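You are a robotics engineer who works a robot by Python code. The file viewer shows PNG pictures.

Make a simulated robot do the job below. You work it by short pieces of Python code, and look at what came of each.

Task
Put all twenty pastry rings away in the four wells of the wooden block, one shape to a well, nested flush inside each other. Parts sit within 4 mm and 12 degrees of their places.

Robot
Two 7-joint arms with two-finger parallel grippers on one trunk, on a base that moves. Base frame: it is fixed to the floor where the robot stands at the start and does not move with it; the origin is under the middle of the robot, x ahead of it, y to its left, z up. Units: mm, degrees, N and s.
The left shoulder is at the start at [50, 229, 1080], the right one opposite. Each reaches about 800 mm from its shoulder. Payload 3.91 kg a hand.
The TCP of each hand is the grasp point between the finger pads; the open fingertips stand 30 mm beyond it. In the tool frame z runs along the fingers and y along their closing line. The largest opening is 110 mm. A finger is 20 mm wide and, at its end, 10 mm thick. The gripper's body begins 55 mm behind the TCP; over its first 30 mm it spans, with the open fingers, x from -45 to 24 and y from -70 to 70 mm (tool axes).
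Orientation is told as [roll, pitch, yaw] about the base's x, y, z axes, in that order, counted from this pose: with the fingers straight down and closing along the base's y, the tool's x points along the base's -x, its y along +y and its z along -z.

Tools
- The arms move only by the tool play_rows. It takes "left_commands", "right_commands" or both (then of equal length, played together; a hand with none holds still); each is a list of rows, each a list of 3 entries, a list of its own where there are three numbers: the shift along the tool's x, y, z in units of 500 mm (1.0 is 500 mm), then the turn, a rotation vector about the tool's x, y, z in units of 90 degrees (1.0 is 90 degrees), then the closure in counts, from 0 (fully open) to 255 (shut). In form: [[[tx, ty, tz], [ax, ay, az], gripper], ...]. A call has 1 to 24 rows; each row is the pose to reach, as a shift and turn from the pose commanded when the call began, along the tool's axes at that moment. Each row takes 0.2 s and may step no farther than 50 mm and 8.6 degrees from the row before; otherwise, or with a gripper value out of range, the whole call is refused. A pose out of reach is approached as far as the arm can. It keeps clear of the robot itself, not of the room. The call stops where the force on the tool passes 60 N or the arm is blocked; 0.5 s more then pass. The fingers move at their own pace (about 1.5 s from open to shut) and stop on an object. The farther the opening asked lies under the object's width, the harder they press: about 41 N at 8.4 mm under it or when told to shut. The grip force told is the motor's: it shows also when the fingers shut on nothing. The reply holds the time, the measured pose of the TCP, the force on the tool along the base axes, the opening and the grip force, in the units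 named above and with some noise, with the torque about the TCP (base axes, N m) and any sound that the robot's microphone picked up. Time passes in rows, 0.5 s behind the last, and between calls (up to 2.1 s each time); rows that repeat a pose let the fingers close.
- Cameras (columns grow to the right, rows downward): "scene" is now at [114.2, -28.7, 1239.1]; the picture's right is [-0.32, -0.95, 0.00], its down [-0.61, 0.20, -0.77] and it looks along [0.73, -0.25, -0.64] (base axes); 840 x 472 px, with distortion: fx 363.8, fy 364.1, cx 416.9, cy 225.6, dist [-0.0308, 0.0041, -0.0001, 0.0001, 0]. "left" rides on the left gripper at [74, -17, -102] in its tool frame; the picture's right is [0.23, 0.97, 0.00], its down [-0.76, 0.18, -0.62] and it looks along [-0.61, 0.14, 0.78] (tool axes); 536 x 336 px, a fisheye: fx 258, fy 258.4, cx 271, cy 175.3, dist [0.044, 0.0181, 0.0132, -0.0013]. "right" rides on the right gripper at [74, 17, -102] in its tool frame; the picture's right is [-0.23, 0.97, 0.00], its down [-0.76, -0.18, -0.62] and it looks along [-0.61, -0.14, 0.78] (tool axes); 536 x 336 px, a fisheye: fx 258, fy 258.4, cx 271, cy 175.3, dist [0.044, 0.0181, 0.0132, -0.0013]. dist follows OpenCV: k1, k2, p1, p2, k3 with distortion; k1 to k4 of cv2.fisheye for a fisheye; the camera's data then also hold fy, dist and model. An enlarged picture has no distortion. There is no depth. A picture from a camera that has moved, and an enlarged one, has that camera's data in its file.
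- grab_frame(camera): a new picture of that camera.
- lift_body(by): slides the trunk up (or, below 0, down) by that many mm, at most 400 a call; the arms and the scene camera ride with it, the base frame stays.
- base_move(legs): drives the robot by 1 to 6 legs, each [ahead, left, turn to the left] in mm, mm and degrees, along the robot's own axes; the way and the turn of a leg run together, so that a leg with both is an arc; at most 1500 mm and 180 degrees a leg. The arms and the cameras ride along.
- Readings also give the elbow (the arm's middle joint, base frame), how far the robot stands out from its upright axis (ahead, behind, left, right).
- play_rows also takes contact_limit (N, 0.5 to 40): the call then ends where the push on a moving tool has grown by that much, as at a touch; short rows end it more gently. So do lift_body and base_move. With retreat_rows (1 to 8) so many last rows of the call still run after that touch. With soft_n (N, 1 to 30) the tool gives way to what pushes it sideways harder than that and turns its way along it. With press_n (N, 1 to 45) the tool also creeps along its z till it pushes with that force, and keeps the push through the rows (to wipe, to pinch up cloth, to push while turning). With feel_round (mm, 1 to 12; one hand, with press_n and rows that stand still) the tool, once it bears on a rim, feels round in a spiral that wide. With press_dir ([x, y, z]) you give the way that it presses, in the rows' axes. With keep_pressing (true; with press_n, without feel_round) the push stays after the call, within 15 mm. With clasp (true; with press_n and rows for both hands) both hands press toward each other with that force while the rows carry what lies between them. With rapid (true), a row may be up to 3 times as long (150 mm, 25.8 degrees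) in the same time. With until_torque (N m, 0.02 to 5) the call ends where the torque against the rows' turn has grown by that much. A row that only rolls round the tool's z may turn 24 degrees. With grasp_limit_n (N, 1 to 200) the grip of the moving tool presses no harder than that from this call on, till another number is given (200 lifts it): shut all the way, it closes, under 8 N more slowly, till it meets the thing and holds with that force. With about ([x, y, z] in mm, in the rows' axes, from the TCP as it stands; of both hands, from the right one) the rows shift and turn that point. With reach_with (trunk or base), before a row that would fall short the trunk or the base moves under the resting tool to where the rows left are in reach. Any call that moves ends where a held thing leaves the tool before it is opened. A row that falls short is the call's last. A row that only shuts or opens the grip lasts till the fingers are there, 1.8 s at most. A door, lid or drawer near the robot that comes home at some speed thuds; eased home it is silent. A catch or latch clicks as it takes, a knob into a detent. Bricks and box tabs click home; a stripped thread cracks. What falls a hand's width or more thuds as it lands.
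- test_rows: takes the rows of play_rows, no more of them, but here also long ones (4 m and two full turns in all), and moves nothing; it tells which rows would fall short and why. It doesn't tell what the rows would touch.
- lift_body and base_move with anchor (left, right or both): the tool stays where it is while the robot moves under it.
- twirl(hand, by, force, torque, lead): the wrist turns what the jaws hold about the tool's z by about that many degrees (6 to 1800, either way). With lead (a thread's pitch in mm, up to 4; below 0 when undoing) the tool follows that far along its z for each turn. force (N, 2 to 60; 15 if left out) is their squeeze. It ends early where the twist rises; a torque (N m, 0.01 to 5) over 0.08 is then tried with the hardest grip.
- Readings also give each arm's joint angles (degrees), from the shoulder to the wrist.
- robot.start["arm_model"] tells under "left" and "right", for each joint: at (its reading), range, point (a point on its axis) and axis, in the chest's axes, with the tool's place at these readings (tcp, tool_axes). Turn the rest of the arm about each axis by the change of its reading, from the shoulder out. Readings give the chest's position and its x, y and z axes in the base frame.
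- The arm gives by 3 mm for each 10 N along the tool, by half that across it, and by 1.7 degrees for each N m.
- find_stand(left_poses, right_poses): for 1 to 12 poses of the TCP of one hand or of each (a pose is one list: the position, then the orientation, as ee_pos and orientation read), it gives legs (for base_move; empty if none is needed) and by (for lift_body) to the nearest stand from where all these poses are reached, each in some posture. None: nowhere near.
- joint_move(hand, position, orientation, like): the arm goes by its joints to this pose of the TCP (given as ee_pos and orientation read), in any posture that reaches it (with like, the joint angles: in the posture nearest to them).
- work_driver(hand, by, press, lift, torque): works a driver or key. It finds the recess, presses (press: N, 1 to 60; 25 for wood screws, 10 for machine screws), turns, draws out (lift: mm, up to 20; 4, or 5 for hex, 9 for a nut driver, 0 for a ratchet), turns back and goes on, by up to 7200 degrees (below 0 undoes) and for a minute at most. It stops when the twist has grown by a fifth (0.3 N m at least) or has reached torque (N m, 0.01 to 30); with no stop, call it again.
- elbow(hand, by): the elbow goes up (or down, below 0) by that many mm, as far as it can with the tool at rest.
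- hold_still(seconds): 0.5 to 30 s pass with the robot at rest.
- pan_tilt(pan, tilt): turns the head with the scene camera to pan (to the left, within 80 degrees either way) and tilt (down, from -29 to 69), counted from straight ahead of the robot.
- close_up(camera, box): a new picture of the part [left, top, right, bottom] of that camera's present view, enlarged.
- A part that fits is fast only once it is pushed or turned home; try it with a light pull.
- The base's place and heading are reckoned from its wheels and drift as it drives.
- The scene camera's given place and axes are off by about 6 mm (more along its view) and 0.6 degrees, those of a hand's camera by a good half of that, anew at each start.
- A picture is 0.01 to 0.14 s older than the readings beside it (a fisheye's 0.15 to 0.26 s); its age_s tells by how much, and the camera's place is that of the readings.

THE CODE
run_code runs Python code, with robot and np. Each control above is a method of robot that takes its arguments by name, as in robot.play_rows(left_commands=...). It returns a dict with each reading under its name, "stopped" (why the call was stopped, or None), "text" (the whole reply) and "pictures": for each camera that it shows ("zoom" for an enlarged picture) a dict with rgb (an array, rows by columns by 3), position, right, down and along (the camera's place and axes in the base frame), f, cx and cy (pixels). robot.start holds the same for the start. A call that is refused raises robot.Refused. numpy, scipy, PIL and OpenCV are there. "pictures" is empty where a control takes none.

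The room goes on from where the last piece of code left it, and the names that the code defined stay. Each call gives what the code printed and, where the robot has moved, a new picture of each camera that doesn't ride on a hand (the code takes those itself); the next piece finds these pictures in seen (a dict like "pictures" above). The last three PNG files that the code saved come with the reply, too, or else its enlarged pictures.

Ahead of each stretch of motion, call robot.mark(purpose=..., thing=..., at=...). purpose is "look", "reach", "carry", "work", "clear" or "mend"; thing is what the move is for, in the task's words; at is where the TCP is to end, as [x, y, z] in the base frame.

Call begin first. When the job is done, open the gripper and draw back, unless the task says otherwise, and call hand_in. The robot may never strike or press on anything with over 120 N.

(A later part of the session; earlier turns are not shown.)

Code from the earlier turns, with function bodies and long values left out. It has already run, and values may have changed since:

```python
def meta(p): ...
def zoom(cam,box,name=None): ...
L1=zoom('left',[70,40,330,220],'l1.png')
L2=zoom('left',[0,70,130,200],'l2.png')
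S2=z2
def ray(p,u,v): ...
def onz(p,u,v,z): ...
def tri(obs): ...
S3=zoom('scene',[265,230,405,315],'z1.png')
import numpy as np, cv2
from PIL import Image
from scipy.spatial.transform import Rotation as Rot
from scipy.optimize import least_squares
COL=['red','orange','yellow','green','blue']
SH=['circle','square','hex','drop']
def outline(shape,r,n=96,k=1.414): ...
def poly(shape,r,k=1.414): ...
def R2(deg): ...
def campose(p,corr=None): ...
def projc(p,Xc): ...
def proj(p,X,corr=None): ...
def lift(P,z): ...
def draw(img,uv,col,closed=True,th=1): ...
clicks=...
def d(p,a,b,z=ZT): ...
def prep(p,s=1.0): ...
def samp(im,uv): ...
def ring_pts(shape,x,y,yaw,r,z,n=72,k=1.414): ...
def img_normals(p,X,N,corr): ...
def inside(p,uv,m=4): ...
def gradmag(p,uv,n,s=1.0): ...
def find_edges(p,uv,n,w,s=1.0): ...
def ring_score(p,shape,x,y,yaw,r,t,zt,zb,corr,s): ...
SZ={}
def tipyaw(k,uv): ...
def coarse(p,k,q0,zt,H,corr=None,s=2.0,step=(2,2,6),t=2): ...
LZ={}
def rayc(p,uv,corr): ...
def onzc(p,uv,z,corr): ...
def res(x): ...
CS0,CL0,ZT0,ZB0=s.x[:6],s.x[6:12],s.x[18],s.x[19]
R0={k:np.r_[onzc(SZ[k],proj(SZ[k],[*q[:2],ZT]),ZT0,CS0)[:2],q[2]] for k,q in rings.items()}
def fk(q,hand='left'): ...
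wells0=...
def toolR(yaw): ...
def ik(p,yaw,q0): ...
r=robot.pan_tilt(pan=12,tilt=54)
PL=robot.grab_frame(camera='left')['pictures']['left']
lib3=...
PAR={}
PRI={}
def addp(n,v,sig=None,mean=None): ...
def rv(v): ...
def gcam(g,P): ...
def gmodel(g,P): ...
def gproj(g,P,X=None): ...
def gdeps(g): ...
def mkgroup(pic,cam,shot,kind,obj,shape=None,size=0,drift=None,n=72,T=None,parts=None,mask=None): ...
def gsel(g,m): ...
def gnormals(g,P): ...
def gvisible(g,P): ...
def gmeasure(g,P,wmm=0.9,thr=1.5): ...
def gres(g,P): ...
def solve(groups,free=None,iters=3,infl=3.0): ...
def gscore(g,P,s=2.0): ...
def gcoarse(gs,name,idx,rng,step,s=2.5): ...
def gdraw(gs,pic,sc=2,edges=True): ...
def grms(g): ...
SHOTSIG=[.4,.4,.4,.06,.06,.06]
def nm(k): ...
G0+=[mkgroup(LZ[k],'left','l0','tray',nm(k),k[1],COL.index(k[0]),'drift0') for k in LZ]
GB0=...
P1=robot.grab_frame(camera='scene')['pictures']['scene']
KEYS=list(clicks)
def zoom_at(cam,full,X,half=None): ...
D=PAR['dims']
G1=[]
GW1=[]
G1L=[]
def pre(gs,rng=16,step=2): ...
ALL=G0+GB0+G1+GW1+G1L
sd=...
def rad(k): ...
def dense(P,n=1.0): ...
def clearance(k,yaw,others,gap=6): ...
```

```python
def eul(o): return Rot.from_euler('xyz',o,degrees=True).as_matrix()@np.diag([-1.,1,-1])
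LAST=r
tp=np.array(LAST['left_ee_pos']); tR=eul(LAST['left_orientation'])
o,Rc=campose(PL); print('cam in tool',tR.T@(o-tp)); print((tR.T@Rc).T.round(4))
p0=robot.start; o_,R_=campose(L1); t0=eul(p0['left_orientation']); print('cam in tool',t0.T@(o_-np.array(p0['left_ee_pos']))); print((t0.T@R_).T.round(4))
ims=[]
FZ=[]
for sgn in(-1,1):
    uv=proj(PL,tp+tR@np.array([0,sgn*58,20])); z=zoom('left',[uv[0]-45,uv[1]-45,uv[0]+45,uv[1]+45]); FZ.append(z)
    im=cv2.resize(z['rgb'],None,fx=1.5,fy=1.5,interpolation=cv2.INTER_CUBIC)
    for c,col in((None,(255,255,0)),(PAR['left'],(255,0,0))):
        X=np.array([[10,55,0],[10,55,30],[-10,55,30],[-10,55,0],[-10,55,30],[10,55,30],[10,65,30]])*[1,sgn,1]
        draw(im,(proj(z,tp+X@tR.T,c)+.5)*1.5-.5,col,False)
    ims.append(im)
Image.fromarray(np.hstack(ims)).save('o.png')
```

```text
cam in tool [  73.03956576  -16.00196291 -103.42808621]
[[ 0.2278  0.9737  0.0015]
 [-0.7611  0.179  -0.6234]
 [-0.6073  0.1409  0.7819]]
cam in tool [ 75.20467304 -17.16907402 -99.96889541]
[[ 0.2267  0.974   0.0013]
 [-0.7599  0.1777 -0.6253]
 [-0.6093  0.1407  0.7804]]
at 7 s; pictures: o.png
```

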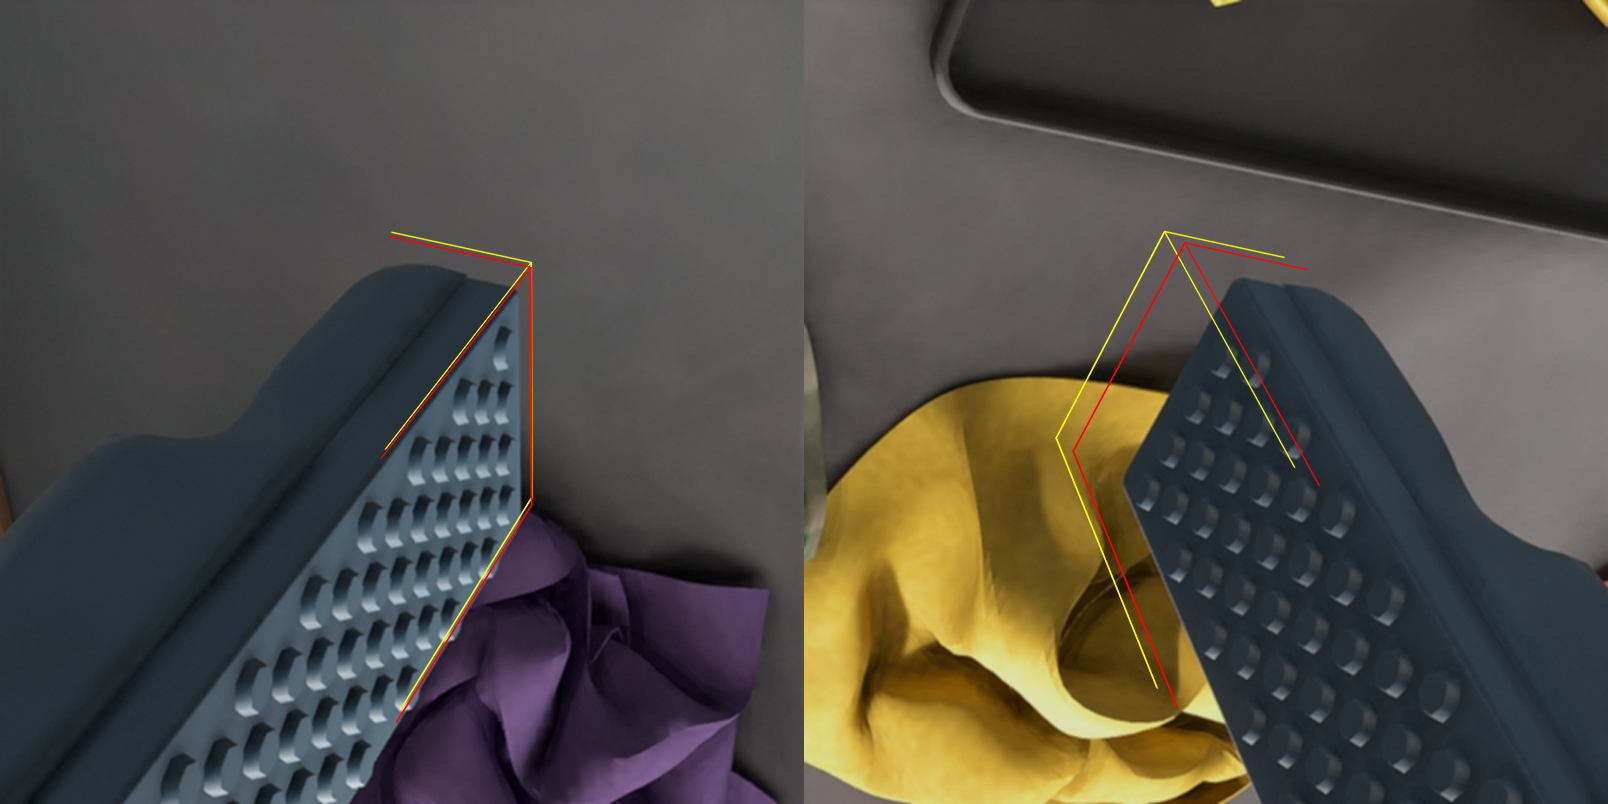

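```python
ORDER=[(c,s) for s in ('circle','square','hex','drop') for c in COL]
ST=np.array([352.3,-538.7]); HD=11.3
def q7at(xy,yaw):
    pr=np.r_[R2(-HD)@(np.array(xy)-ST),815-1080]
    qq,e,el=ik(pr,120,np.array([105,40,-125,90,-70,62,0.])); return qq[6]+(yaw-HD-120)
base7={n_:q7at(PAR[n_][:2],0) for n_ in [nm(k) for k in KEYS]+['w_'+s for s in SH]}
def options(k,rest):
    q=PAR[nm(k)]; w=PAR['w_'+k[1]]; out=[]
    per={'circle':15,'square':90,'hex':60,'drop':180}[k[1]]; off={'circle':0,'square':0,'hex':30,'drop':0}[k[1]]
    y0=(0 if k[1]=='circle' else q[2]+off)%per
    for y in np.arange(y0-360,360,per):
        if abs(base7[nm(k)]+y)>125: continue
        cl=clearance(k,y,rest)
        if cl<7: continue
        if k[1]=='circle': ps=np.arange(-45,270,15.)
        elif k[1]=='drop': ps=y+(w[2]-q[2])+np.array([-360,0,360])
        else: ps=np.arange((w[2]+off)%per-360,360,per)
        for p_ in ps:
            if abs(base7['w_'+k[1]]+p_)<=135 and abs(p_-y)<170: out.append((y,p_,cl))
    return out
states={11.4:(0,[])}
for i,k in enumerate(ORDER):
    new={}
    for y,p_,cl in options(k,ORDER[i:]):
        c,path=min(((c+(abs(y-last)**1.5+abs(p_-y)**1.5)/10+max(0,18-cl)*4+0.1*abs(base7[nm(k)]+y),path) for last,(c,path) in states.items()),key=lambda a:a[0])
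        if p_ not in new or c<new[p_][0]: new[p_]=(c,path+[(y,p_,cl)])
    states=new
PLAN=dict(zip(ORDER,min(states.values(),key=lambda a:a[0])[1]))
for k,v in PLAN.items(): print(k,np.round(v),round(base7[nm(k)]+v[0]),round(base7['w_'+k[1]]+v[1]))
lib4=r'''
def cnt(w): return int(np.clip(round(255*(1-w/110.)),0,255))
def mkrows(cur,poses,grips):
    """cur, poses: [x,y,z,yaw] of an upright tool"""
    Rt=toolR(cur[3]); rows=[]
    for p_,g_ in zip(poses,grips):
        d=Rt.T@(np.array(p_[:3])-cur[:3])/500
        rows.append([[float(x) for x in d],[0.,0.,float(-(p_[3]-cur[3])/90)],int(g_)])
    return rows
def timed(C,vmax=46,wmax=8.0,acc=16,nmin=2):
    """C: dense curve [x,y,z,yaw]; rows with a smooth start and end"""
    d=np.diff(C,axis=0); s=np.r_[0,np.cumsum(np.maximum(np.linalg.norm(d[:,:3],axis=1),np.abs(d[:,3])*vmax/wmax))]; L=s[-1]
    for n in range(nmin,40):
        i=np.arange(n); v=np.minimum(vmax,np.minimum((i+.7)*acc,(n-i-.4)*acc))
        if v.sum()>=L: break
    t=np.cumsum(v)*L/v.sum()
    return np.stack([np.interp(t,s,C[:,j]) for j in range(4)],1)
def bez(pts,n=200):
    t=np.linspace(0,1,n)[:,None]; P=[np.array(p_,float)[None]*np.ones((n,1)) for p_ in pts]
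    while len(P)>1: P=[a*(1-t)+b*t for a,b in zip(P[:-1],P[1:])]
    return P[0]
def arc(a,b,up=0,zc=None):
    """rise straight by up, swing over at about zc, come down on b"""
    a=np.array(a,float);b=np.array(b,float); a1=a+[0,0,up,0]
    zc=max(a1[2],b[2])+25 if zc is None else zc
    c1=a1.copy();c1[2]=zc;c2=b.copy();c2[2]=zc
    C=bez([a1,c1,c2,b])
    if up>0: C=np.vstack([np.linspace(a,a1,20)[:-1],C])
    return C
def show(r):
    print('t',r['time_s'],'stop',r['stopped'],'pos',r['left_ee_pos'],r['left_orientation'],'F',r['left_wrist_force'],'open',r['left_opening'],r['left_finger_force'],'q',r['left_joint angles'],'elb',r['left_elbow'],'chest',r['chest position'])
    extra=[l for l in r['text'].split('\n') if not any(l.startswith(x) for x in('time_s','left_','right_','trunk','robot x','stands','chest','head'))]
    if extra: print('  !!',extra)
LOG=[]
def play(poses,grips,**kw):
    global CUR,LAST
    rows=mkrows(CUR,poses,grips); r=robot.play_rows(left_commands=rows,**kw); LAST=r
    old=CUR.copy(); CUR=np.array(poses[-1],float)
    LOG.append(dict(start=old,end=CUR.copy(),r={k:v for k,v in r.items() if k!='pictures'})); show(r); return r
'''
open('lib4.py','w').write(lib4); exec(lib4)
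CUR=np.array([824.0,-450.0,1108.5,11.35])
k=ORDER[0]; q=PAR[nm(k)]; goal=np.array([q[0],q[1],862,PLAN[k][0]])
path=timed(bez([CUR,CUR+(goal-CUR)*[.5,.5,.25,.4],goal+[0,0,70,0],goal])); print(path.round())
print(robot.test_rows(left_commands=mkrows(CUR,path,[cnt(36)]*len(path)))['text'])
```

```text
('red', 'circle') [ 75. 120.  20.] -63 6
('orange', 'circle') [165. 165.  17.] 18 51
('yellow', 'circle') [165. 150.  33.] -31 36
('green', 'circle') [150. 135.  26.] 35 21
('blue', 'circle') [120. 105.  40.] -52 -9
('red', 'square') [ 93. 114.  16.] -92 -7
('orange', 'square') [ 73. 114.  25.] -39 -7
('yellow', 'square') [165. 204.  38.] 10 83
('green', 'square') [191. 204.  34.] -1 83
('blue', 'square') [166. 114.  30.] 32 -7
('red', 'hex') [109. 144.  35.] -45 51
('orange', 'hex') [163. 144.  25.] -21 51
('yellow', 'hex') [131. 144.  25.] -15 51
('green', 'hex') [160. 144.  22.] 29 51
('blue', 'hex') [177. 204.  28.] 24 111
('red', 'drop') [200. 204.  99.] 98 104
('orange', 'drop') [216. 204.  99.] 88 104
('yellow', 'drop') [287. 204.  24.] 114 104
('green', 'drop') [112. 204.  72.] -72 104
('blue', 'drop') [166. 204.  99.] -1 104
[[ 822. -443. 1104.   13.]
 [ 817. -425. 1093.   17.]
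 [ 810. -399. 1076.   24.]
 [ 803. -373. 1056.   31.]
 [ 796. -347. 1034.   39.]
 [ 790. -323. 1012.   46.]
 [ 783. -300.  987.   53.]
 [ 777. -277.  959.   60.]
 [ 771. -255.  927.   68.]
 [ 767. -239.  893.   73.]
 [ 766. -234.  871.   75.]
 [ 765. -233.  862.   75.]]
every row is in reach
at 7 s; pictures: scene
```

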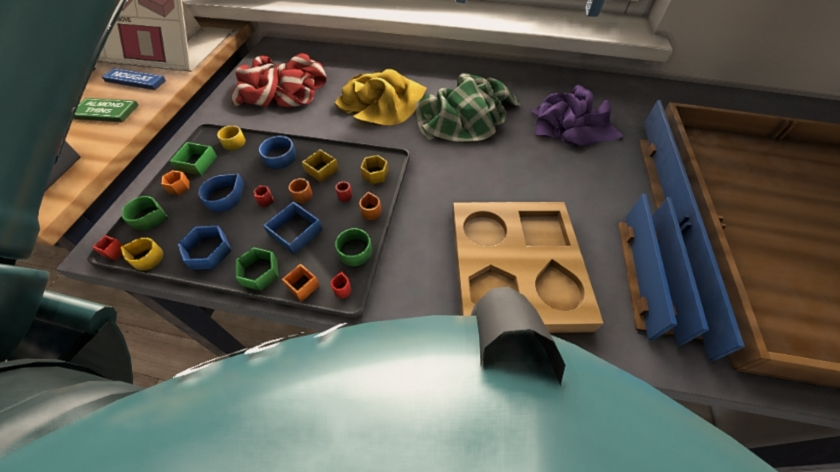

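```python
robot.mark(purpose='reach',thing='red round pastry ring',at=[float(q[0]),float(q[1]),815.])
r=play(path,[cnt(36)]*len(path))
PL=robot.grab_frame(camera='left')['pictures']['left']; print(meta(PL))
o,Rc=campose(PL); tR=toolR(CUR[3]); print('cam in cmd tool',tR.T@(o-CUR[:3])); print((tR.T@Rc).T.round(4))
G=[mkgroup(PL,'left',None,'tray',nm(k),k[1],COL.index(k[0]),parts=[(0,0)],n=24) for k in KEYS]
Image.fromarray(gdraw(G,PL,2)).save('o.png')
```

```text
t 9.8 stop None pos [765.1, -233.3, 861.4] [0.0, 0.0, 75.2] F [0.2, -1.3, -0.2] open 35.5 0.1 q [98.1, 47.2, -105.6, 101.6, -86.6, 79.5, -62.9] elb [534.1, -50.2, 1104.0] chest [353.2, -539.4, 1079.1]
  !! ["left joints allow a turn about the tool's z of: [110.0, -230.0]"]
{'position': array([ 764.4, -309. ,  963.5]), 'right': array([-0.9996,  0.0309, -0.0012]), 'down': array([0.0235, 0.7816, 0.6233]), 'along': array([ 0.0202,  0.623 , -0.7819]), 'f': 258.0, 'cx': 271.0, 'cy': 175.3, 'fy': 258.4, 'dist': array([ 0.044 ,  0.0181,  0.0132, -0.0013]), 'model': 'fisheye', 'age_s': 0.23}
cam in cmd tool [  73.27598784  -18.50825186 -101.5       ]
[[ 0.2288  0.9735  0.0012]
 [-0.761   0.1796 -0.6233]
 [-0.607   0.1417  0.782 ]]
at 10 s; pictures: scene, o.png
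```

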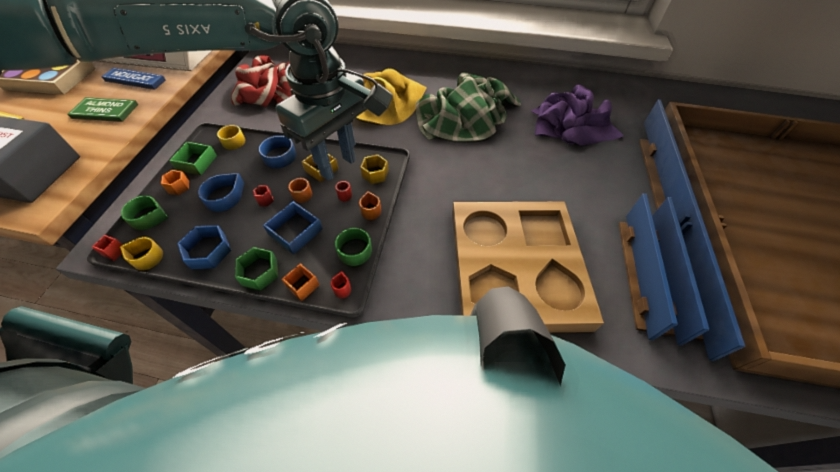

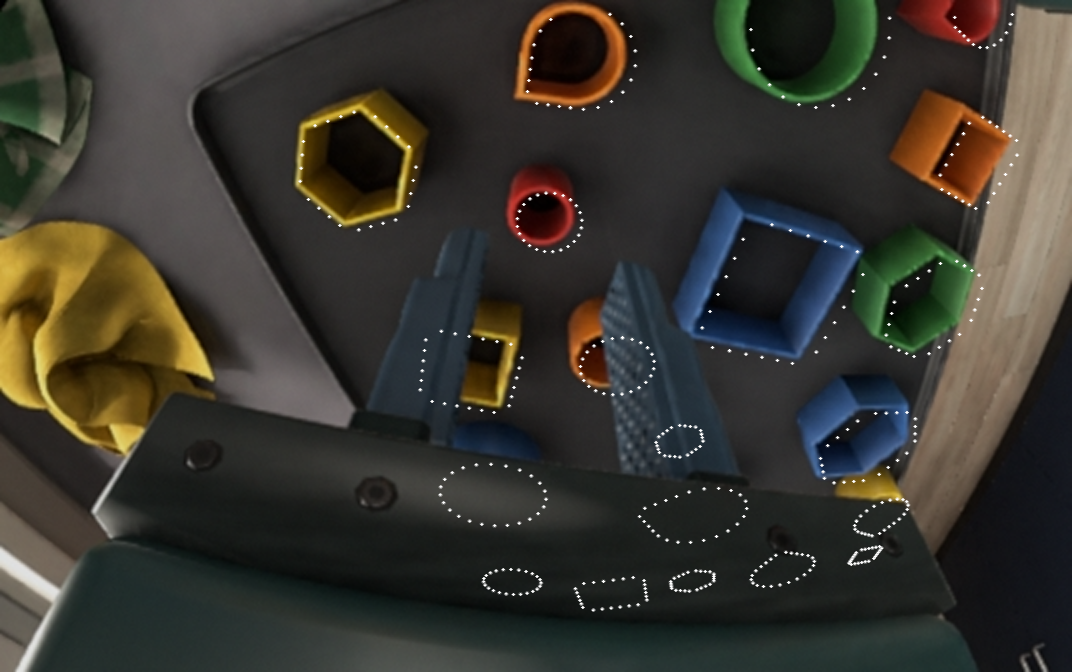

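```python
lib5=r'''
MT=np.array([74,-17,-102.])
MR=np.array([[0.2278,0.9737,0.0],[-0.7609,0.1785,-0.6238],[-0.6074,0.1418,0.7816]]).T; u_,_,v_=np.linalg.svd(MR); MR=u_@v_
NS=[0]; SHOTS={}
def newshot():
    full=robot.grab_frame(camera='left')['pictures']['left']; o,Rc=campose(full); Rt=Rc@MR.T
    pos=(o+(np.array(LAST['left_ee_pos'])+Rt@MT)+(CUR[:3]+Rt@MT))/3
    NS[0]+=1; name='h%d'%NS[0]; addp(name,np.zeros(6),[.8,.8,.8,.08,.08,.08])
    S=dict(name=name,full=full,pose0=(pos,Rc),open=LAST['left_opening'],cur=CUR.copy(),groups=[]); SHOTS[name]=S; return S
def sg(S,pic=None): return dict(pic=pic or S['full'],pose0=S['pose0'],cam='left',shot=S['name'])
def stool(S):
    """tool pose in the map, as the fitted shot gives it"""
    o,Rc=S['pose0']; s=PAR[S['name']]; Rt=rv(s[3:])@Rc@MR.T
    return o+s[:3]-Rt@MT,Rt
def tyaw(Rt,ref):
    y=np.degrees(np.arctan2(-Rt[1,0],-Rt[0,0])); return y+360*np.round((ref-y)/360)
def toolproj(pic,X):
    c=PAR['left']; o=MT+MR@c[:3]; R=MR@rv(c[3:]); return projc(pic,(np.asarray(X,float)-o)@R)
def box(x,y,z): return np.array([[a,b,c] for a in x for b in y for c in z],float)
def fill(m,uv):
    cv2.fillConvexPoly(m,cv2.convexHull(np.clip(np.round(uv),-20000,20000).astype(np.int32)),1)
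def prism(shape,q,r,z0,z1):
    P=poly(shape,r)@R2(q[2]).T+q[:2]; return np.vstack([lift(P,z0),lift(P,z1)])
def gripmask(pic,opening):
    m=np.zeros(pic['rgb'].shape[:2],np.uint8); h=opening/2
    for s in(-1,1):
        fill(m,toolproj(pic,box([-12,12],[s*(h-1.2),s*(h+13)],[32,0])))
        fill(m,toolproj(pic,box([-12,13],[s*(h-1.2),s*(h+19)],[6,-50])))
    fill(m,toolproj(pic,box([-40,19],[-75,75],[-44,-60])))
    return m
def szoom(S,X,margin=1.25):
    uv=gproj(sg(S),PAR,X); c=(uv.min(0)+uv.max(0))/2; h=max(45,(uv.max(0)-uv.min(0)).max()/2*margin); h=min(h,166)
    if not(-10<c[0]<546 and -10<c[1]<215): return None
    u=np.clip(c[0],h,536-h); v=np.clip(c[1],h,336-h); return zoom('left',[u-h,v-h,u+h,v+h])
def sgroup(S,pic,kind,obj,shape=None,size=0,hulls=(),**kw):
    m=gripmask(pic,S['open'])
    for X in hulls: fill(m,gproj(sg(S,pic),PAR,X))
    g=mkgroup(pic,'left',S['name'],kind,obj,shape,size,mask=m>0,**kw); g['pose0']=S['pose0']; return g
def shotfit(S,gs,rng=3,free=(),ws=(1.0,.8,.7)):
    if rng: gcoarse(gs,S['name'],[0,1,2],rng,1,3.0)
    for w in ws:
        for g in gs: gmeasure(g,PAR,w)
        sd=solve(gs,free=[S['name']]+list(free),iters=2)
    return sd
ONTRAY=list(KEYS)
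def trayshot(near=None,n=7):
    S=newshot(); D=PAR['dims']; gs=[]; tp,_=stool(S)
    for k in sorted(ONTRAY,key=lambda k:np.linalg.norm(PAR[nm(k)][:2]-(tp[:2]+S['pose0'][0][:2])/2)):
        if len(gs)>=n or np.linalg.norm(PAR[nm(k)][:2]-tp[:2])>190: break
        X=prism(k[1],PAR[nm(k)],rad(k),D[4]-D[3],D[4]); uv=gproj(sg(S),PAR,X).mean(0)
        if not(5<uv[0]<531 and 5<uv[1]<190): continue
        z=szoom(S,X)
        if z is None: continue
        g=sgroup(S,z,'tray',nm(k),k[1],COL.index(k[0]))
        if gvisible(g,PAR).sum()>40: gs.append(g)
    S['groups']=gs; return S
def sheet(gs,name,cols=4,sc=.75):
    ims=[];done=[]
    for g in gs:
        if any(g['pic'] is d for d in done): continue
        done.append(g['pic']); im=gdraw([h for h in gs if h['pic'] is g['pic']],g['pic'],sc); ims.append(cv2.resize(im,(int(536*sc),int(536*sc))))
    cols=min(cols,len(ims))
    while len(ims)%cols: ims.append(ims[0]*0)
    Image.fromarray(np.vstack([np.hstack(ims[i:i+cols]) for i in range(0,len(ims),cols)])).save(name)
'''
open('lib5.py','w').write(lib5); exec(lib5)
for s_ in('s0','l0','s1','l1'): PRI[s_][1][:]=[1.2,1.2,1.2,.08,.08,.08]
S=trayshot(); sd=shotfit(S,S['groups'],5)
print(PAR[S['name']].round(2),[(g['obj'],grms(g)) for g in S['groups']])
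ALL+=S['groups']
for w in (.9,.8):
    sd=solve(ALL,iters=2)
    for g in S['groups']: gmeasure(g,PAR,w)
sd=solve(ALL,iters=2)
for n_ in('scene','left','drift0','s0','l0','s1','l1',S['name'],'dims','red_circle','w_circle'): print(n_,PAR[n_].round(2),sd[n_].round(2))
print([(g['obj'],grms(g)) for g in S['groups']])
sheet(S['groups'],'o.png')
FZ2=zoom('left',[225,90,335,200]); im=cv2.resize(FZ2['rgb'],None,fx=2,fy=2,interpolation=cv2.INTER_CUBIC)
for sgn in(-1,1):
    X=np.array([[10,0,0],[10,0,30],[-10,0,30],[-10,0,0],[-10,0,30],[10,0,30],[10,10,30]])+[0,S['open']/2,0]
    draw(im,(toolproj(FZ2,X*[1,sgn,1])+.5)*2-.5,(255,255,0),False)
Image.fromarray(im).save('o2.png')
```

```text
[-1.25  0.32  3.45  0.11  0.04  0.01] [('orange_drop', 0.14), ('red_circle', 0.1), ('yellow_hex', 0.14), ('green_circle', 0.11), ('orange_circle', 0.14), ('yellow_square', 0.07), ('blue_square', 0.08)]
scene [ -1.12  -2.56 -12.19   0.5   -0.02  -0.29] [1.61 1.79 2.34 0.06 0.14 0.14]
left [-1.18  0.07  3.33 -0.06 -0.12 -0.09] [1.2  1.48 2.1  0.06 0.12 0.15]
drift0 [-5.55  9.16 -0.17] [2.41 2.48 0.08]
s0 [-0.18 -0.22  0.29 -0.03 -0.02 -0.  ] [1.03 1.03 0.9  0.06 0.06 0.07]
l0 [ 0.14  0.28  0.33  0.    0.02 -0.  ] [1.03 1.03 0.82 0.06 0.06 0.07]
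s1 [-0.14  0.34  0.12  0.01  0.01  0.01] [1.02 1.01 0.91 0.06 0.06 0.07]
l1 [ 0.2  -0.66 -1.57 -0.03  0.03 -0.  ] [1.04 1.02 0.84 0.06 0.06 0.06]
h1 [-0.01  0.11  0.37  0.06 -0.01  0.  ] [0.75 0.74 0.75 0.07 0.07 0.06]
dims [ 11.43   4.52   1.8   25.98 790.15 789.96  32.68  14.22] [0.05 0.02 0.02 0.13 2.68 2.68 0.15 0.21]
red_circle [ 767.82 -231.17   11.99] [1.35 1.43 0.01]
w_circle [ 781.36 -469.26   24.3 ] [1.34 1.34 0.01]
[('orange_drop', 0.12), ('red_circle', 0.09), ('yellow_hex', 0.1), ('green_circle', 0.12), ('orange_circle', 0.12), ('yellow_square', 0.07), ('blue_square', 0.07)]
at 10 s; pictures: o.png, o2.png
```

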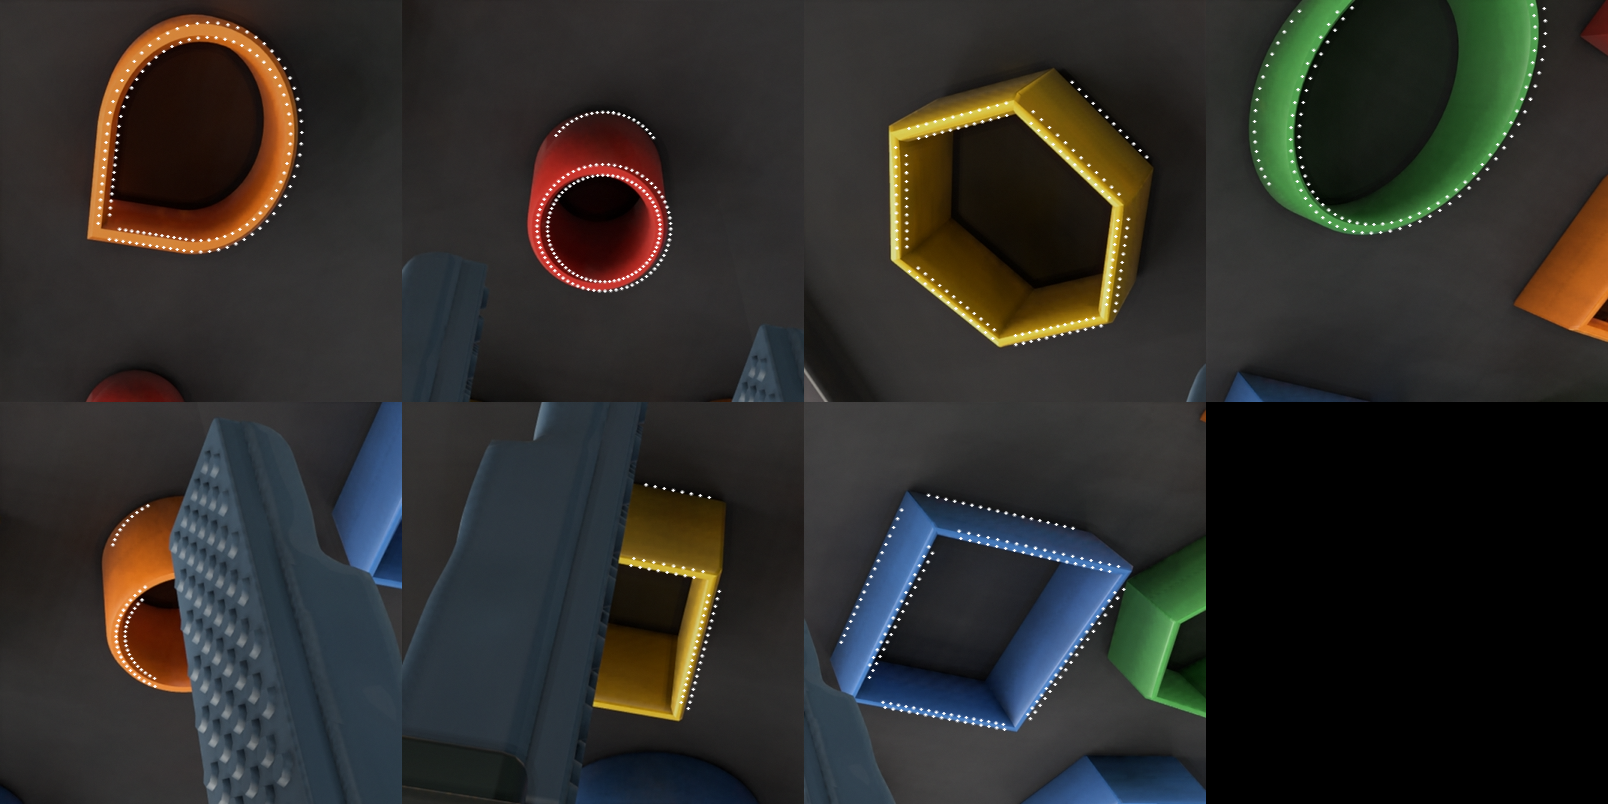

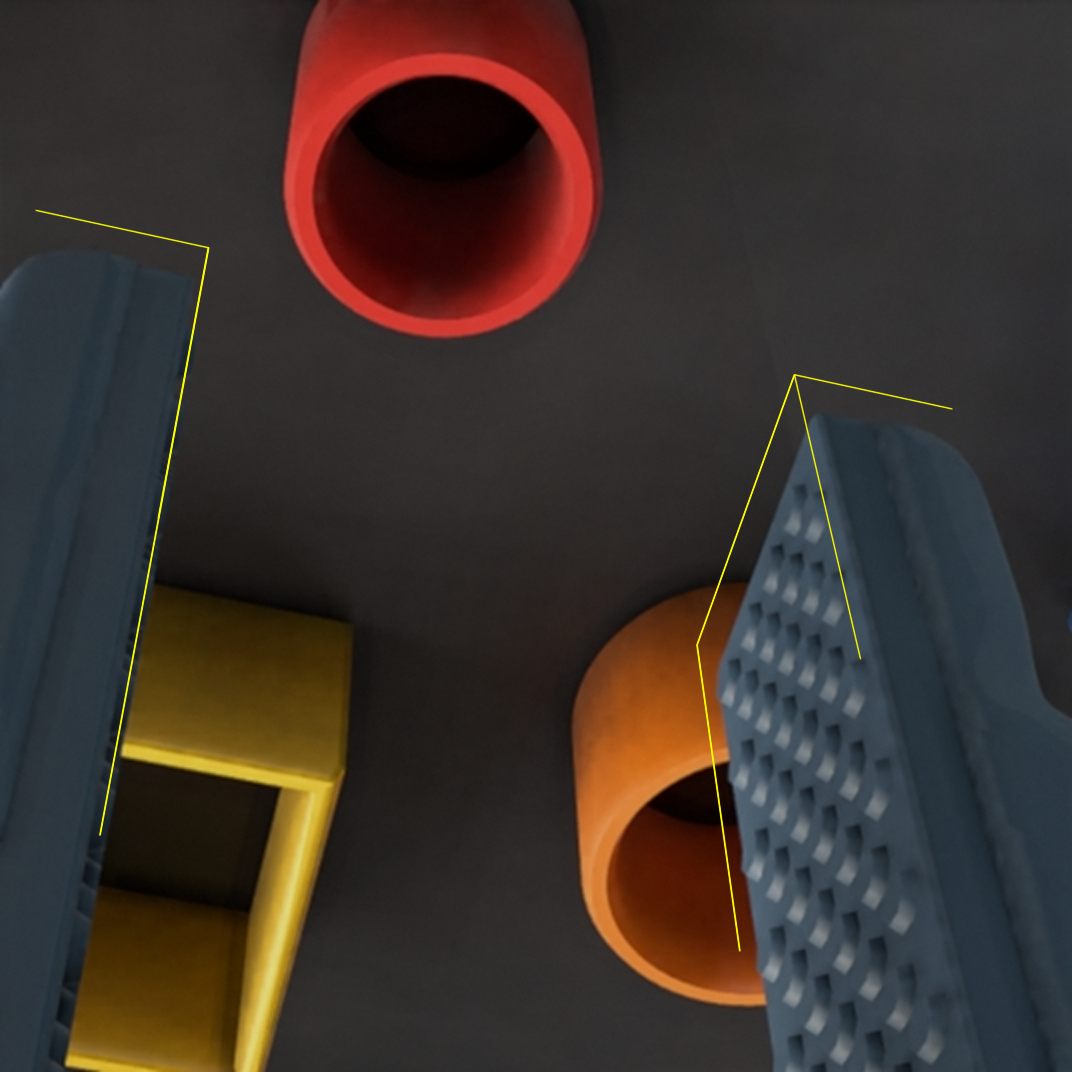

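```python
src=open('lib3.py').read().replace("g=dict(g0); g['pic']=pic; g['pose0']=campose(pic)","g=dict(g0); g['pic']=pic")
open('lib3.py','w').write(src)
exec(src[src.index('def gdraw'):])
def px(u,v,s): return np.array([(u+.5)/s-.5,(v+.5)/s-.5])
FOBS=[(FZ[0],-1,1,110.2,px(519,290,1.5)),(FZ[0],-1,-1,110.2,px(520,497,1.5)),(FZ[1],1,1,110.2,px(434,279,1.5)),(FZ[1],1,-1,110.2,px(320,485,1.5)),(FZ2,-1,1,35.5,px(193,280,2)),(FZ2,1,1,35.5,px(817,416,2)),(FZ2,1,-1,35.5,px(718,690,2))]
keep=PAR['left'].copy()
def f(x):
    PAR['left'][:3]=x[:3]; r=[]
    for pic,sy,sx,op,uv in FOBS: r+=list(toolproj(pic,[sx*x[4],sy*(op/2+x[3]),30])-uv)
    return np.array(r)
s=least_squares(f,[0,0,0,.5,10]); print(s.x.round(2),s.fun.round(1),(1.5*np.sqrt(np.diag(np.linalg.inv(s.jac.T@s.jac)))).round(2))
print('camera in tool',MT+MR@s.x[:3],' from map fit',MT+MR@keep[:3])
PAR['left'][:]=keep
```

```text
[-1.52 -2.09  6.07  0.86  9.37] [ -1.6   0.6  -0.9  14.8  -0.1  -0.2   1.7  -5.4  -0.4   0.2  -0.2  -0.8   1.9 -10.2] [0.07 0.1  0.53 0.16 0.08]
camera in tool [ 71.55873919 -17.98621275 -95.9490015 ]  from map fit [ 71.65476097 -17.66650428 -99.43758258]
at 10 s; pictures: none, as the robot has not moved
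```

```python
tiles=[]
for pic,sy,sx,op,uv in FOBS:
    c=np.round(uv).astype(int); t=cv2.copyMakeBorder(pic['rgb'],30,30,30,30,0)[c[1]:c[1]+60,c[0]:c[0]+60]
    t=np.clip((t/255.)**.6*255,0,255).astype(np.uint8); t=cv2.resize(t,None,fx=6,fy=6,interpolation=cv2.INTER_CUBIC)
    cv2.drawMarker(t,tuple(np.round((uv-c+30+.5)*6-.5).astype(int).tolist()),(255,0,0),cv2.MARKER_CROSS,14,1); tiles.append(t)
tiles.append(tiles[0]*0)
Image.fromarray(np.vstack([np.hstack(tiles[:4]),np.hstack(tiles[4:])])).save('o.png')
```

```text
at 10 s; pictures: o.png
```

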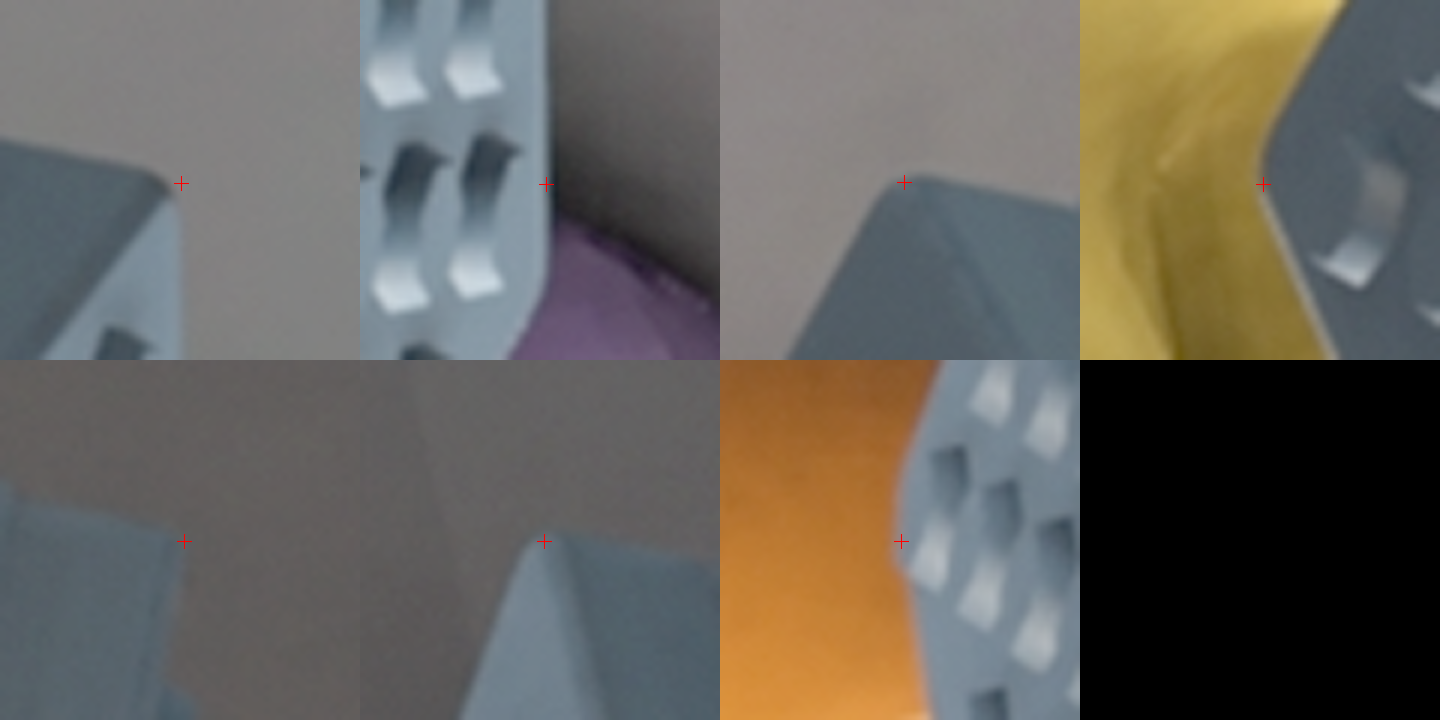

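```python
for i,dv in{1:(.5,19),2:(.7,-2),3:(-.8,-2),5:(0,-2),6:(-1.5,-6),0:(0,-1)}.items(): FOBS[i]=FOBS[i][:4]+(FOBS[i][4]+dv,)
s=least_squares(f,[0,0,0,.5,10]); print(s.x.round(2),s.fun.round(1),(1.5*np.sqrt(np.diag(np.linalg.inv(s.jac.T@s.jac)))).round(2))
print('camera in tool',MT+MR@s.x[:3])
PAR['left'][:]=keep; PRI['left'][0][:3]=s.x[:3]; PRI['left'][1][:3]=[.4,.6,.8]
sd=solve(ALL,iters=3)
for g in S['groups']: gmeasure(g,PAR,.7)
sd=solve(ALL,iters=2)
for n_ in('scene','left','drift0','s0','l0','s1','l1',S['name'],'dims','red_circle','w_circle'): print(n_,PAR[n_].round(2),sd[n_].round(2))
tp,Rt=stool(S); print(tp,tyaw(Rt,CUR[3]),Rt[:,2],CUR)
sheet(S['groups'],'o.png')
```

```text
[-1.49 -2.27  5.99  0.75  9.75] [-0.5  0.3 -0.4  0.4 -0.7  0.4 -0.3  0.4  0.9 -0.9 -0.4 -0.2  1.4 -0.5] [0.07 0.1  0.53 0.16 0.08]
camera in tool [ 71.75104466 -18.00345238 -95.90626917]
scene [-0.87 -0.38 -9.63  0.5  -0.03 -0.29] [1.44 1.23 1.73 0.06 0.13 0.14]
left [-1.52 -2.19  6.18 -0.05 -0.12 -0.09] [0.39 0.57 0.76 0.06 0.12 0.14]
drift0 [-5.96  9.61 -0.17] [2.06 2.06 0.08]
s0 [-0.45 -0.18  0.16 -0.03 -0.02 -0.  ] [1.01 1.02 0.9  0.06 0.06 0.07]
l0 [ 0.42  0.24  0.46 -0.    0.02 -0.  ] [1.01 1.02 0.8  0.06 0.06 0.07]
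s1 [0.01 0.44 0.01 0.01 0.01 0.01] [1.01 1.   0.9  0.06 0.06 0.07]
l1 [ 0.26 -0.59 -1.44 -0.03  0.02 -0.  ] [0.84 0.85 0.82 0.06 0.06 0.06]
h1 [-0.1   0.03  0.37  0.06 -0.01  0.  ] [0.68 0.68 0.73 0.07 0.07 0.06]
dims [ 11.44   4.53   1.8   26.   786.39 786.2   32.7   14.23] [0.05 0.02 0.02 0.12 1.47 1.48 0.14 0.21]
red_circle [ 768.02 -231.21   11.99] [0.86 1.   0.01]
w_circle [ 781.59 -469.46   24.3 ] [0.87 0.94 0.01]
[ 765.81553024 -233.16989563  862.07027848] 75.05641123486771 [ 0.00098151  0.00043793 -0.99999942] [ 765.48762273 -233.43054283  862.           75.        ]
at 10 s; pictures: o.png
```

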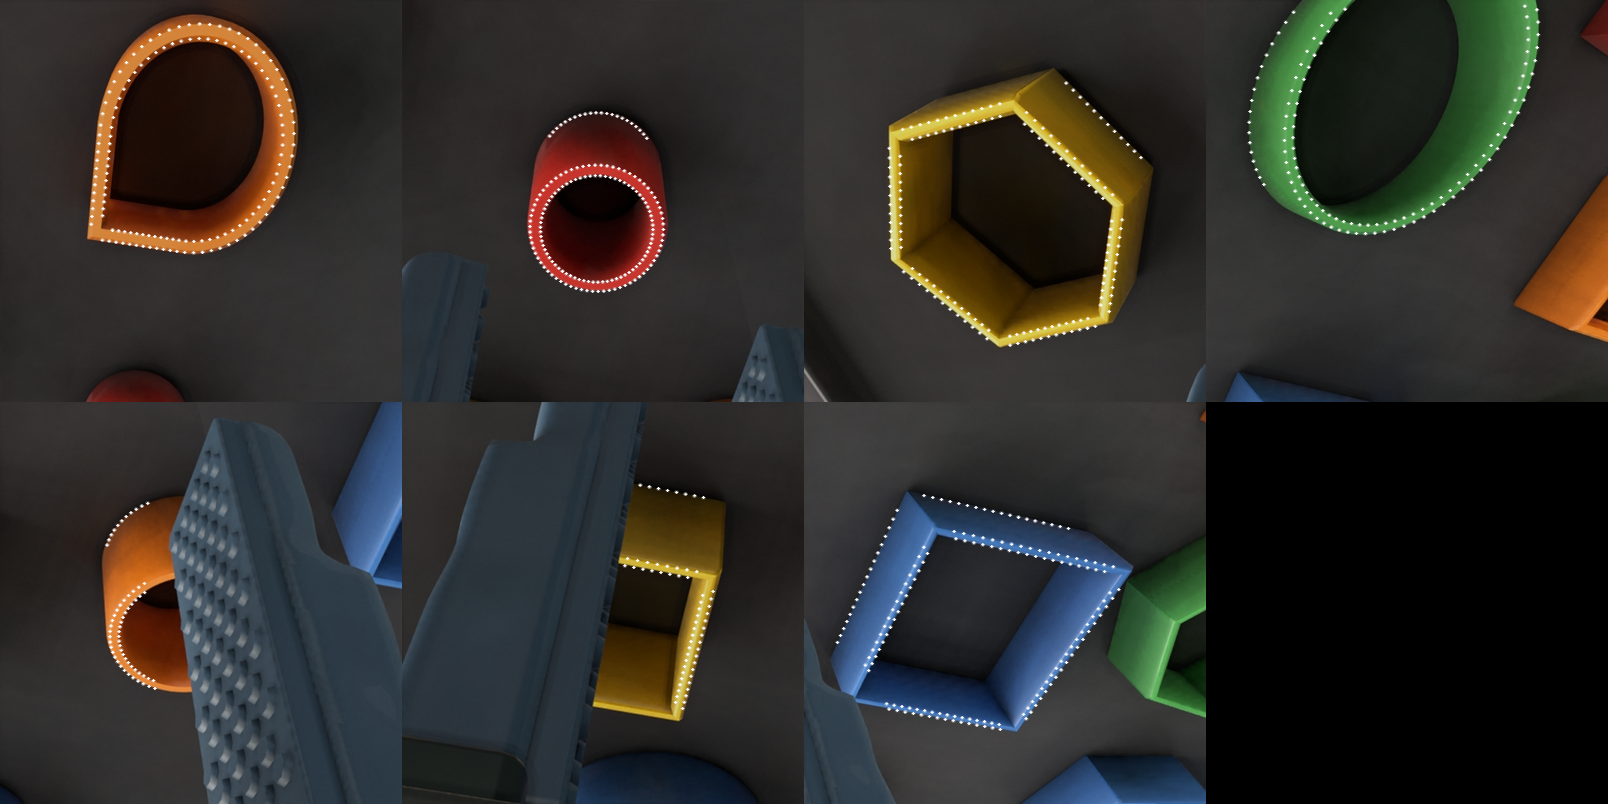

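```python
GD=9.0
def sync(S):
    """take the picture's word for where the tool is"""
    global CUR
    tp,Rt=stool(S); new=np.r_[tp,tyaw(Rt,CUR[3])]; print('sync',(new-CUR).round(2),'lean',np.degrees(Rt[:2,2]).round(2)); CUR=new
def pickyaw(k):
    y=PLAN[k][0]; q=PAR[nm(k)]
    if k[1]=='circle': return y
    per={'square':90,'hex':60,'drop':180}[k[1]]; y0=q[2]+(30 if k[1]=='hex' else 0)
    return y0+per*np.round((y-y0)/per)
def grasp(k):
    q=PAR[nm(k)]; goal=np.array([q[0],q[1],PAR['dims'][4]-GD+30,pickyaw(k)]); w=2*rad(k)
    mid=goal.copy(); mid[2]=(goal[2]+CUR[2])/2
    path=timed(bez([CUR,mid+[0,0,12,0],mid,goal]),vmax=24,acc=10)
    o=cnt(w+13)
    return play(list(path)+[goal,goal],[o]*(len(path)+1)+[cnt(w-4)])
sync(S); k=ORDER[0]
r=grasp(k)
z=zoom('left',[200,60,360,220],'o.png')
```

```text
sync [0.33 0.26 0.07 0.06] lean [0.06 0.03]
t 11.9 stop None pos [769.1, -232.6, 805.2] [0.0, 0.0, 75.1] F [-0.1, 0.5, 0.4] open 23.5 19.8 q [91.9, 45.7, -107.5, 99.0, -91.3, 73.8, -63.0] elb [542.2, -53.9, 1082.6] chest [353.2, -539.4, 1079.1]
  !! ["left joints allow a turn about the tool's z of: [100.0, -230.0]"]
at 12 s; pictures: scene, o.png
```

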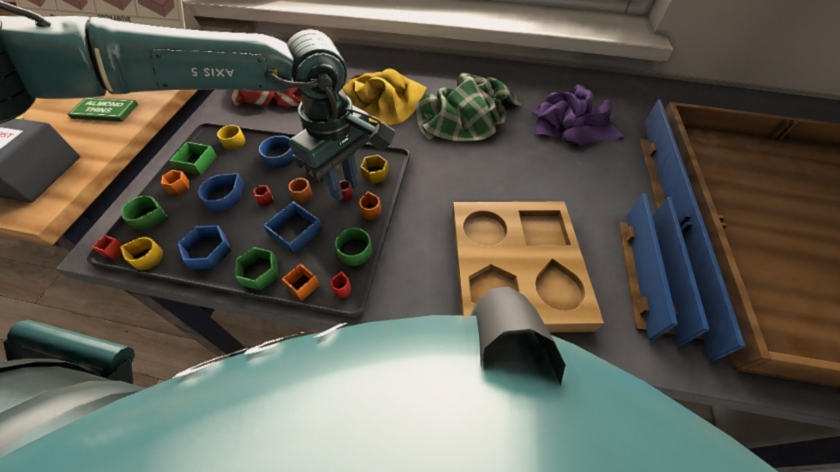

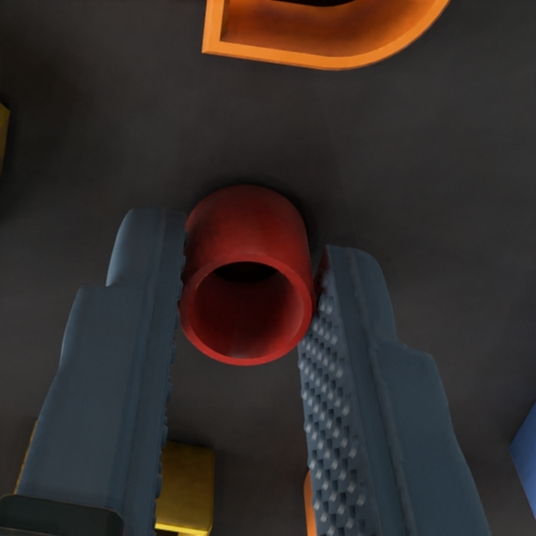

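```python
lib6=r'''
RT0=np.diag([-1.,1,-1])
def heldgroup(k,opening):
    name='held_'+nm(k); q=PAR[name]; D=PAR['dims']
    full=robot.grab_frame(camera='left')['pictures']['left']
    X=prism(k[1],q,rad(k),q[3]-D[3],q[3]); uv=toolproj(full,X@RT0); c=(uv.min(0)+uv.max(0))/2; h=max(45,(uv.max(0)-uv.min(0)).max()/2*1.2)
    z=zoom('left',[c[0]-h,c[1]-h,c[0]+h,c[1]+h])
    # the rim stands above the fingertips: only the wall of the nearer finger hides it
    m=np.zeros(z['rgb'].shape[:2],np.uint8); hh=opening/2
    for s in(-1,1):
        fill(m,toolproj(z,box([-11,11],[s*(hh-.8),s*(hh+13)],[31,0]))); fill(m,toolproj(z,box([-11,12],[s*(hh-.8),s*(hh+19)],[6,-50])))
    g=mkgroup(z,'left',None,'held',name,k[1],COL.index(k[0]),T=(np.zeros(3),np.eye(3)),mask=m>0,n=96); g['pose0']=(RT0@MT,RT0@MR); return g
def heldfit(k,rng=2):
    name='held_'+nm(k)
    if name not in PAR:
        q=PAR[nm(k)]; addp(name,[0,0,(q[2]-CUR[3]),GD-30,0,0],[3,3,5 if k[1]!='circle' else .01,1.5,1.5,1.5])
    g=heldgroup(k,LAST['left_opening'])
    if rng: gcoarse([g],name,[0,1,3],rng,.5,2.5)
    for w in(.9,.7,.6):
        gmeasure(g,PAR,w); sd=solve([g],free=[name],iters=2)
    print(name,PAR[name].round(2),'sd',sd[name].round(2),'res',grms(g),len(g['e'])); return g
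'''
open('lib6.py','w').write(lib6); exec(lib6)
ONTRAY.remove(k)
gh=heldfit(k)
S2_=trayshot(); print([g['obj'] for g in S2_['groups']]); sd=shotfit(S2_,S2_['groups'],3); print(PAR[S2_['name']].round(2),[grms(g) for g in S2_['groups']]); print(stool(S2_)[0]-CUR[:3])
sheet([gh]+S2_['groups'],'o.png')
Image.fromarray(gdraw([gh],gh['pic'],2)).save('o2.png')
```

```text
held_red_circle [  0.35   0.05 -63.01 -18.5    0.13   0.3 ] sd [0.42 0.17 0.01 0.69 0.86 0.59] res 0.12 158
['orange_drop', 'yellow_hex', 'green_circle', 'blue_square', 'orange_square', 'green_hex']
[ 1.21  0.57 -1.98  0.01 -0.07 -0.1 ] [0.13, 0.13, 0.13, 0.12, 0.26, 0.12]
[ 2.02422075 -0.44364574 -3.24529945]
at 12 s; pictures: o.png, o2.png
```

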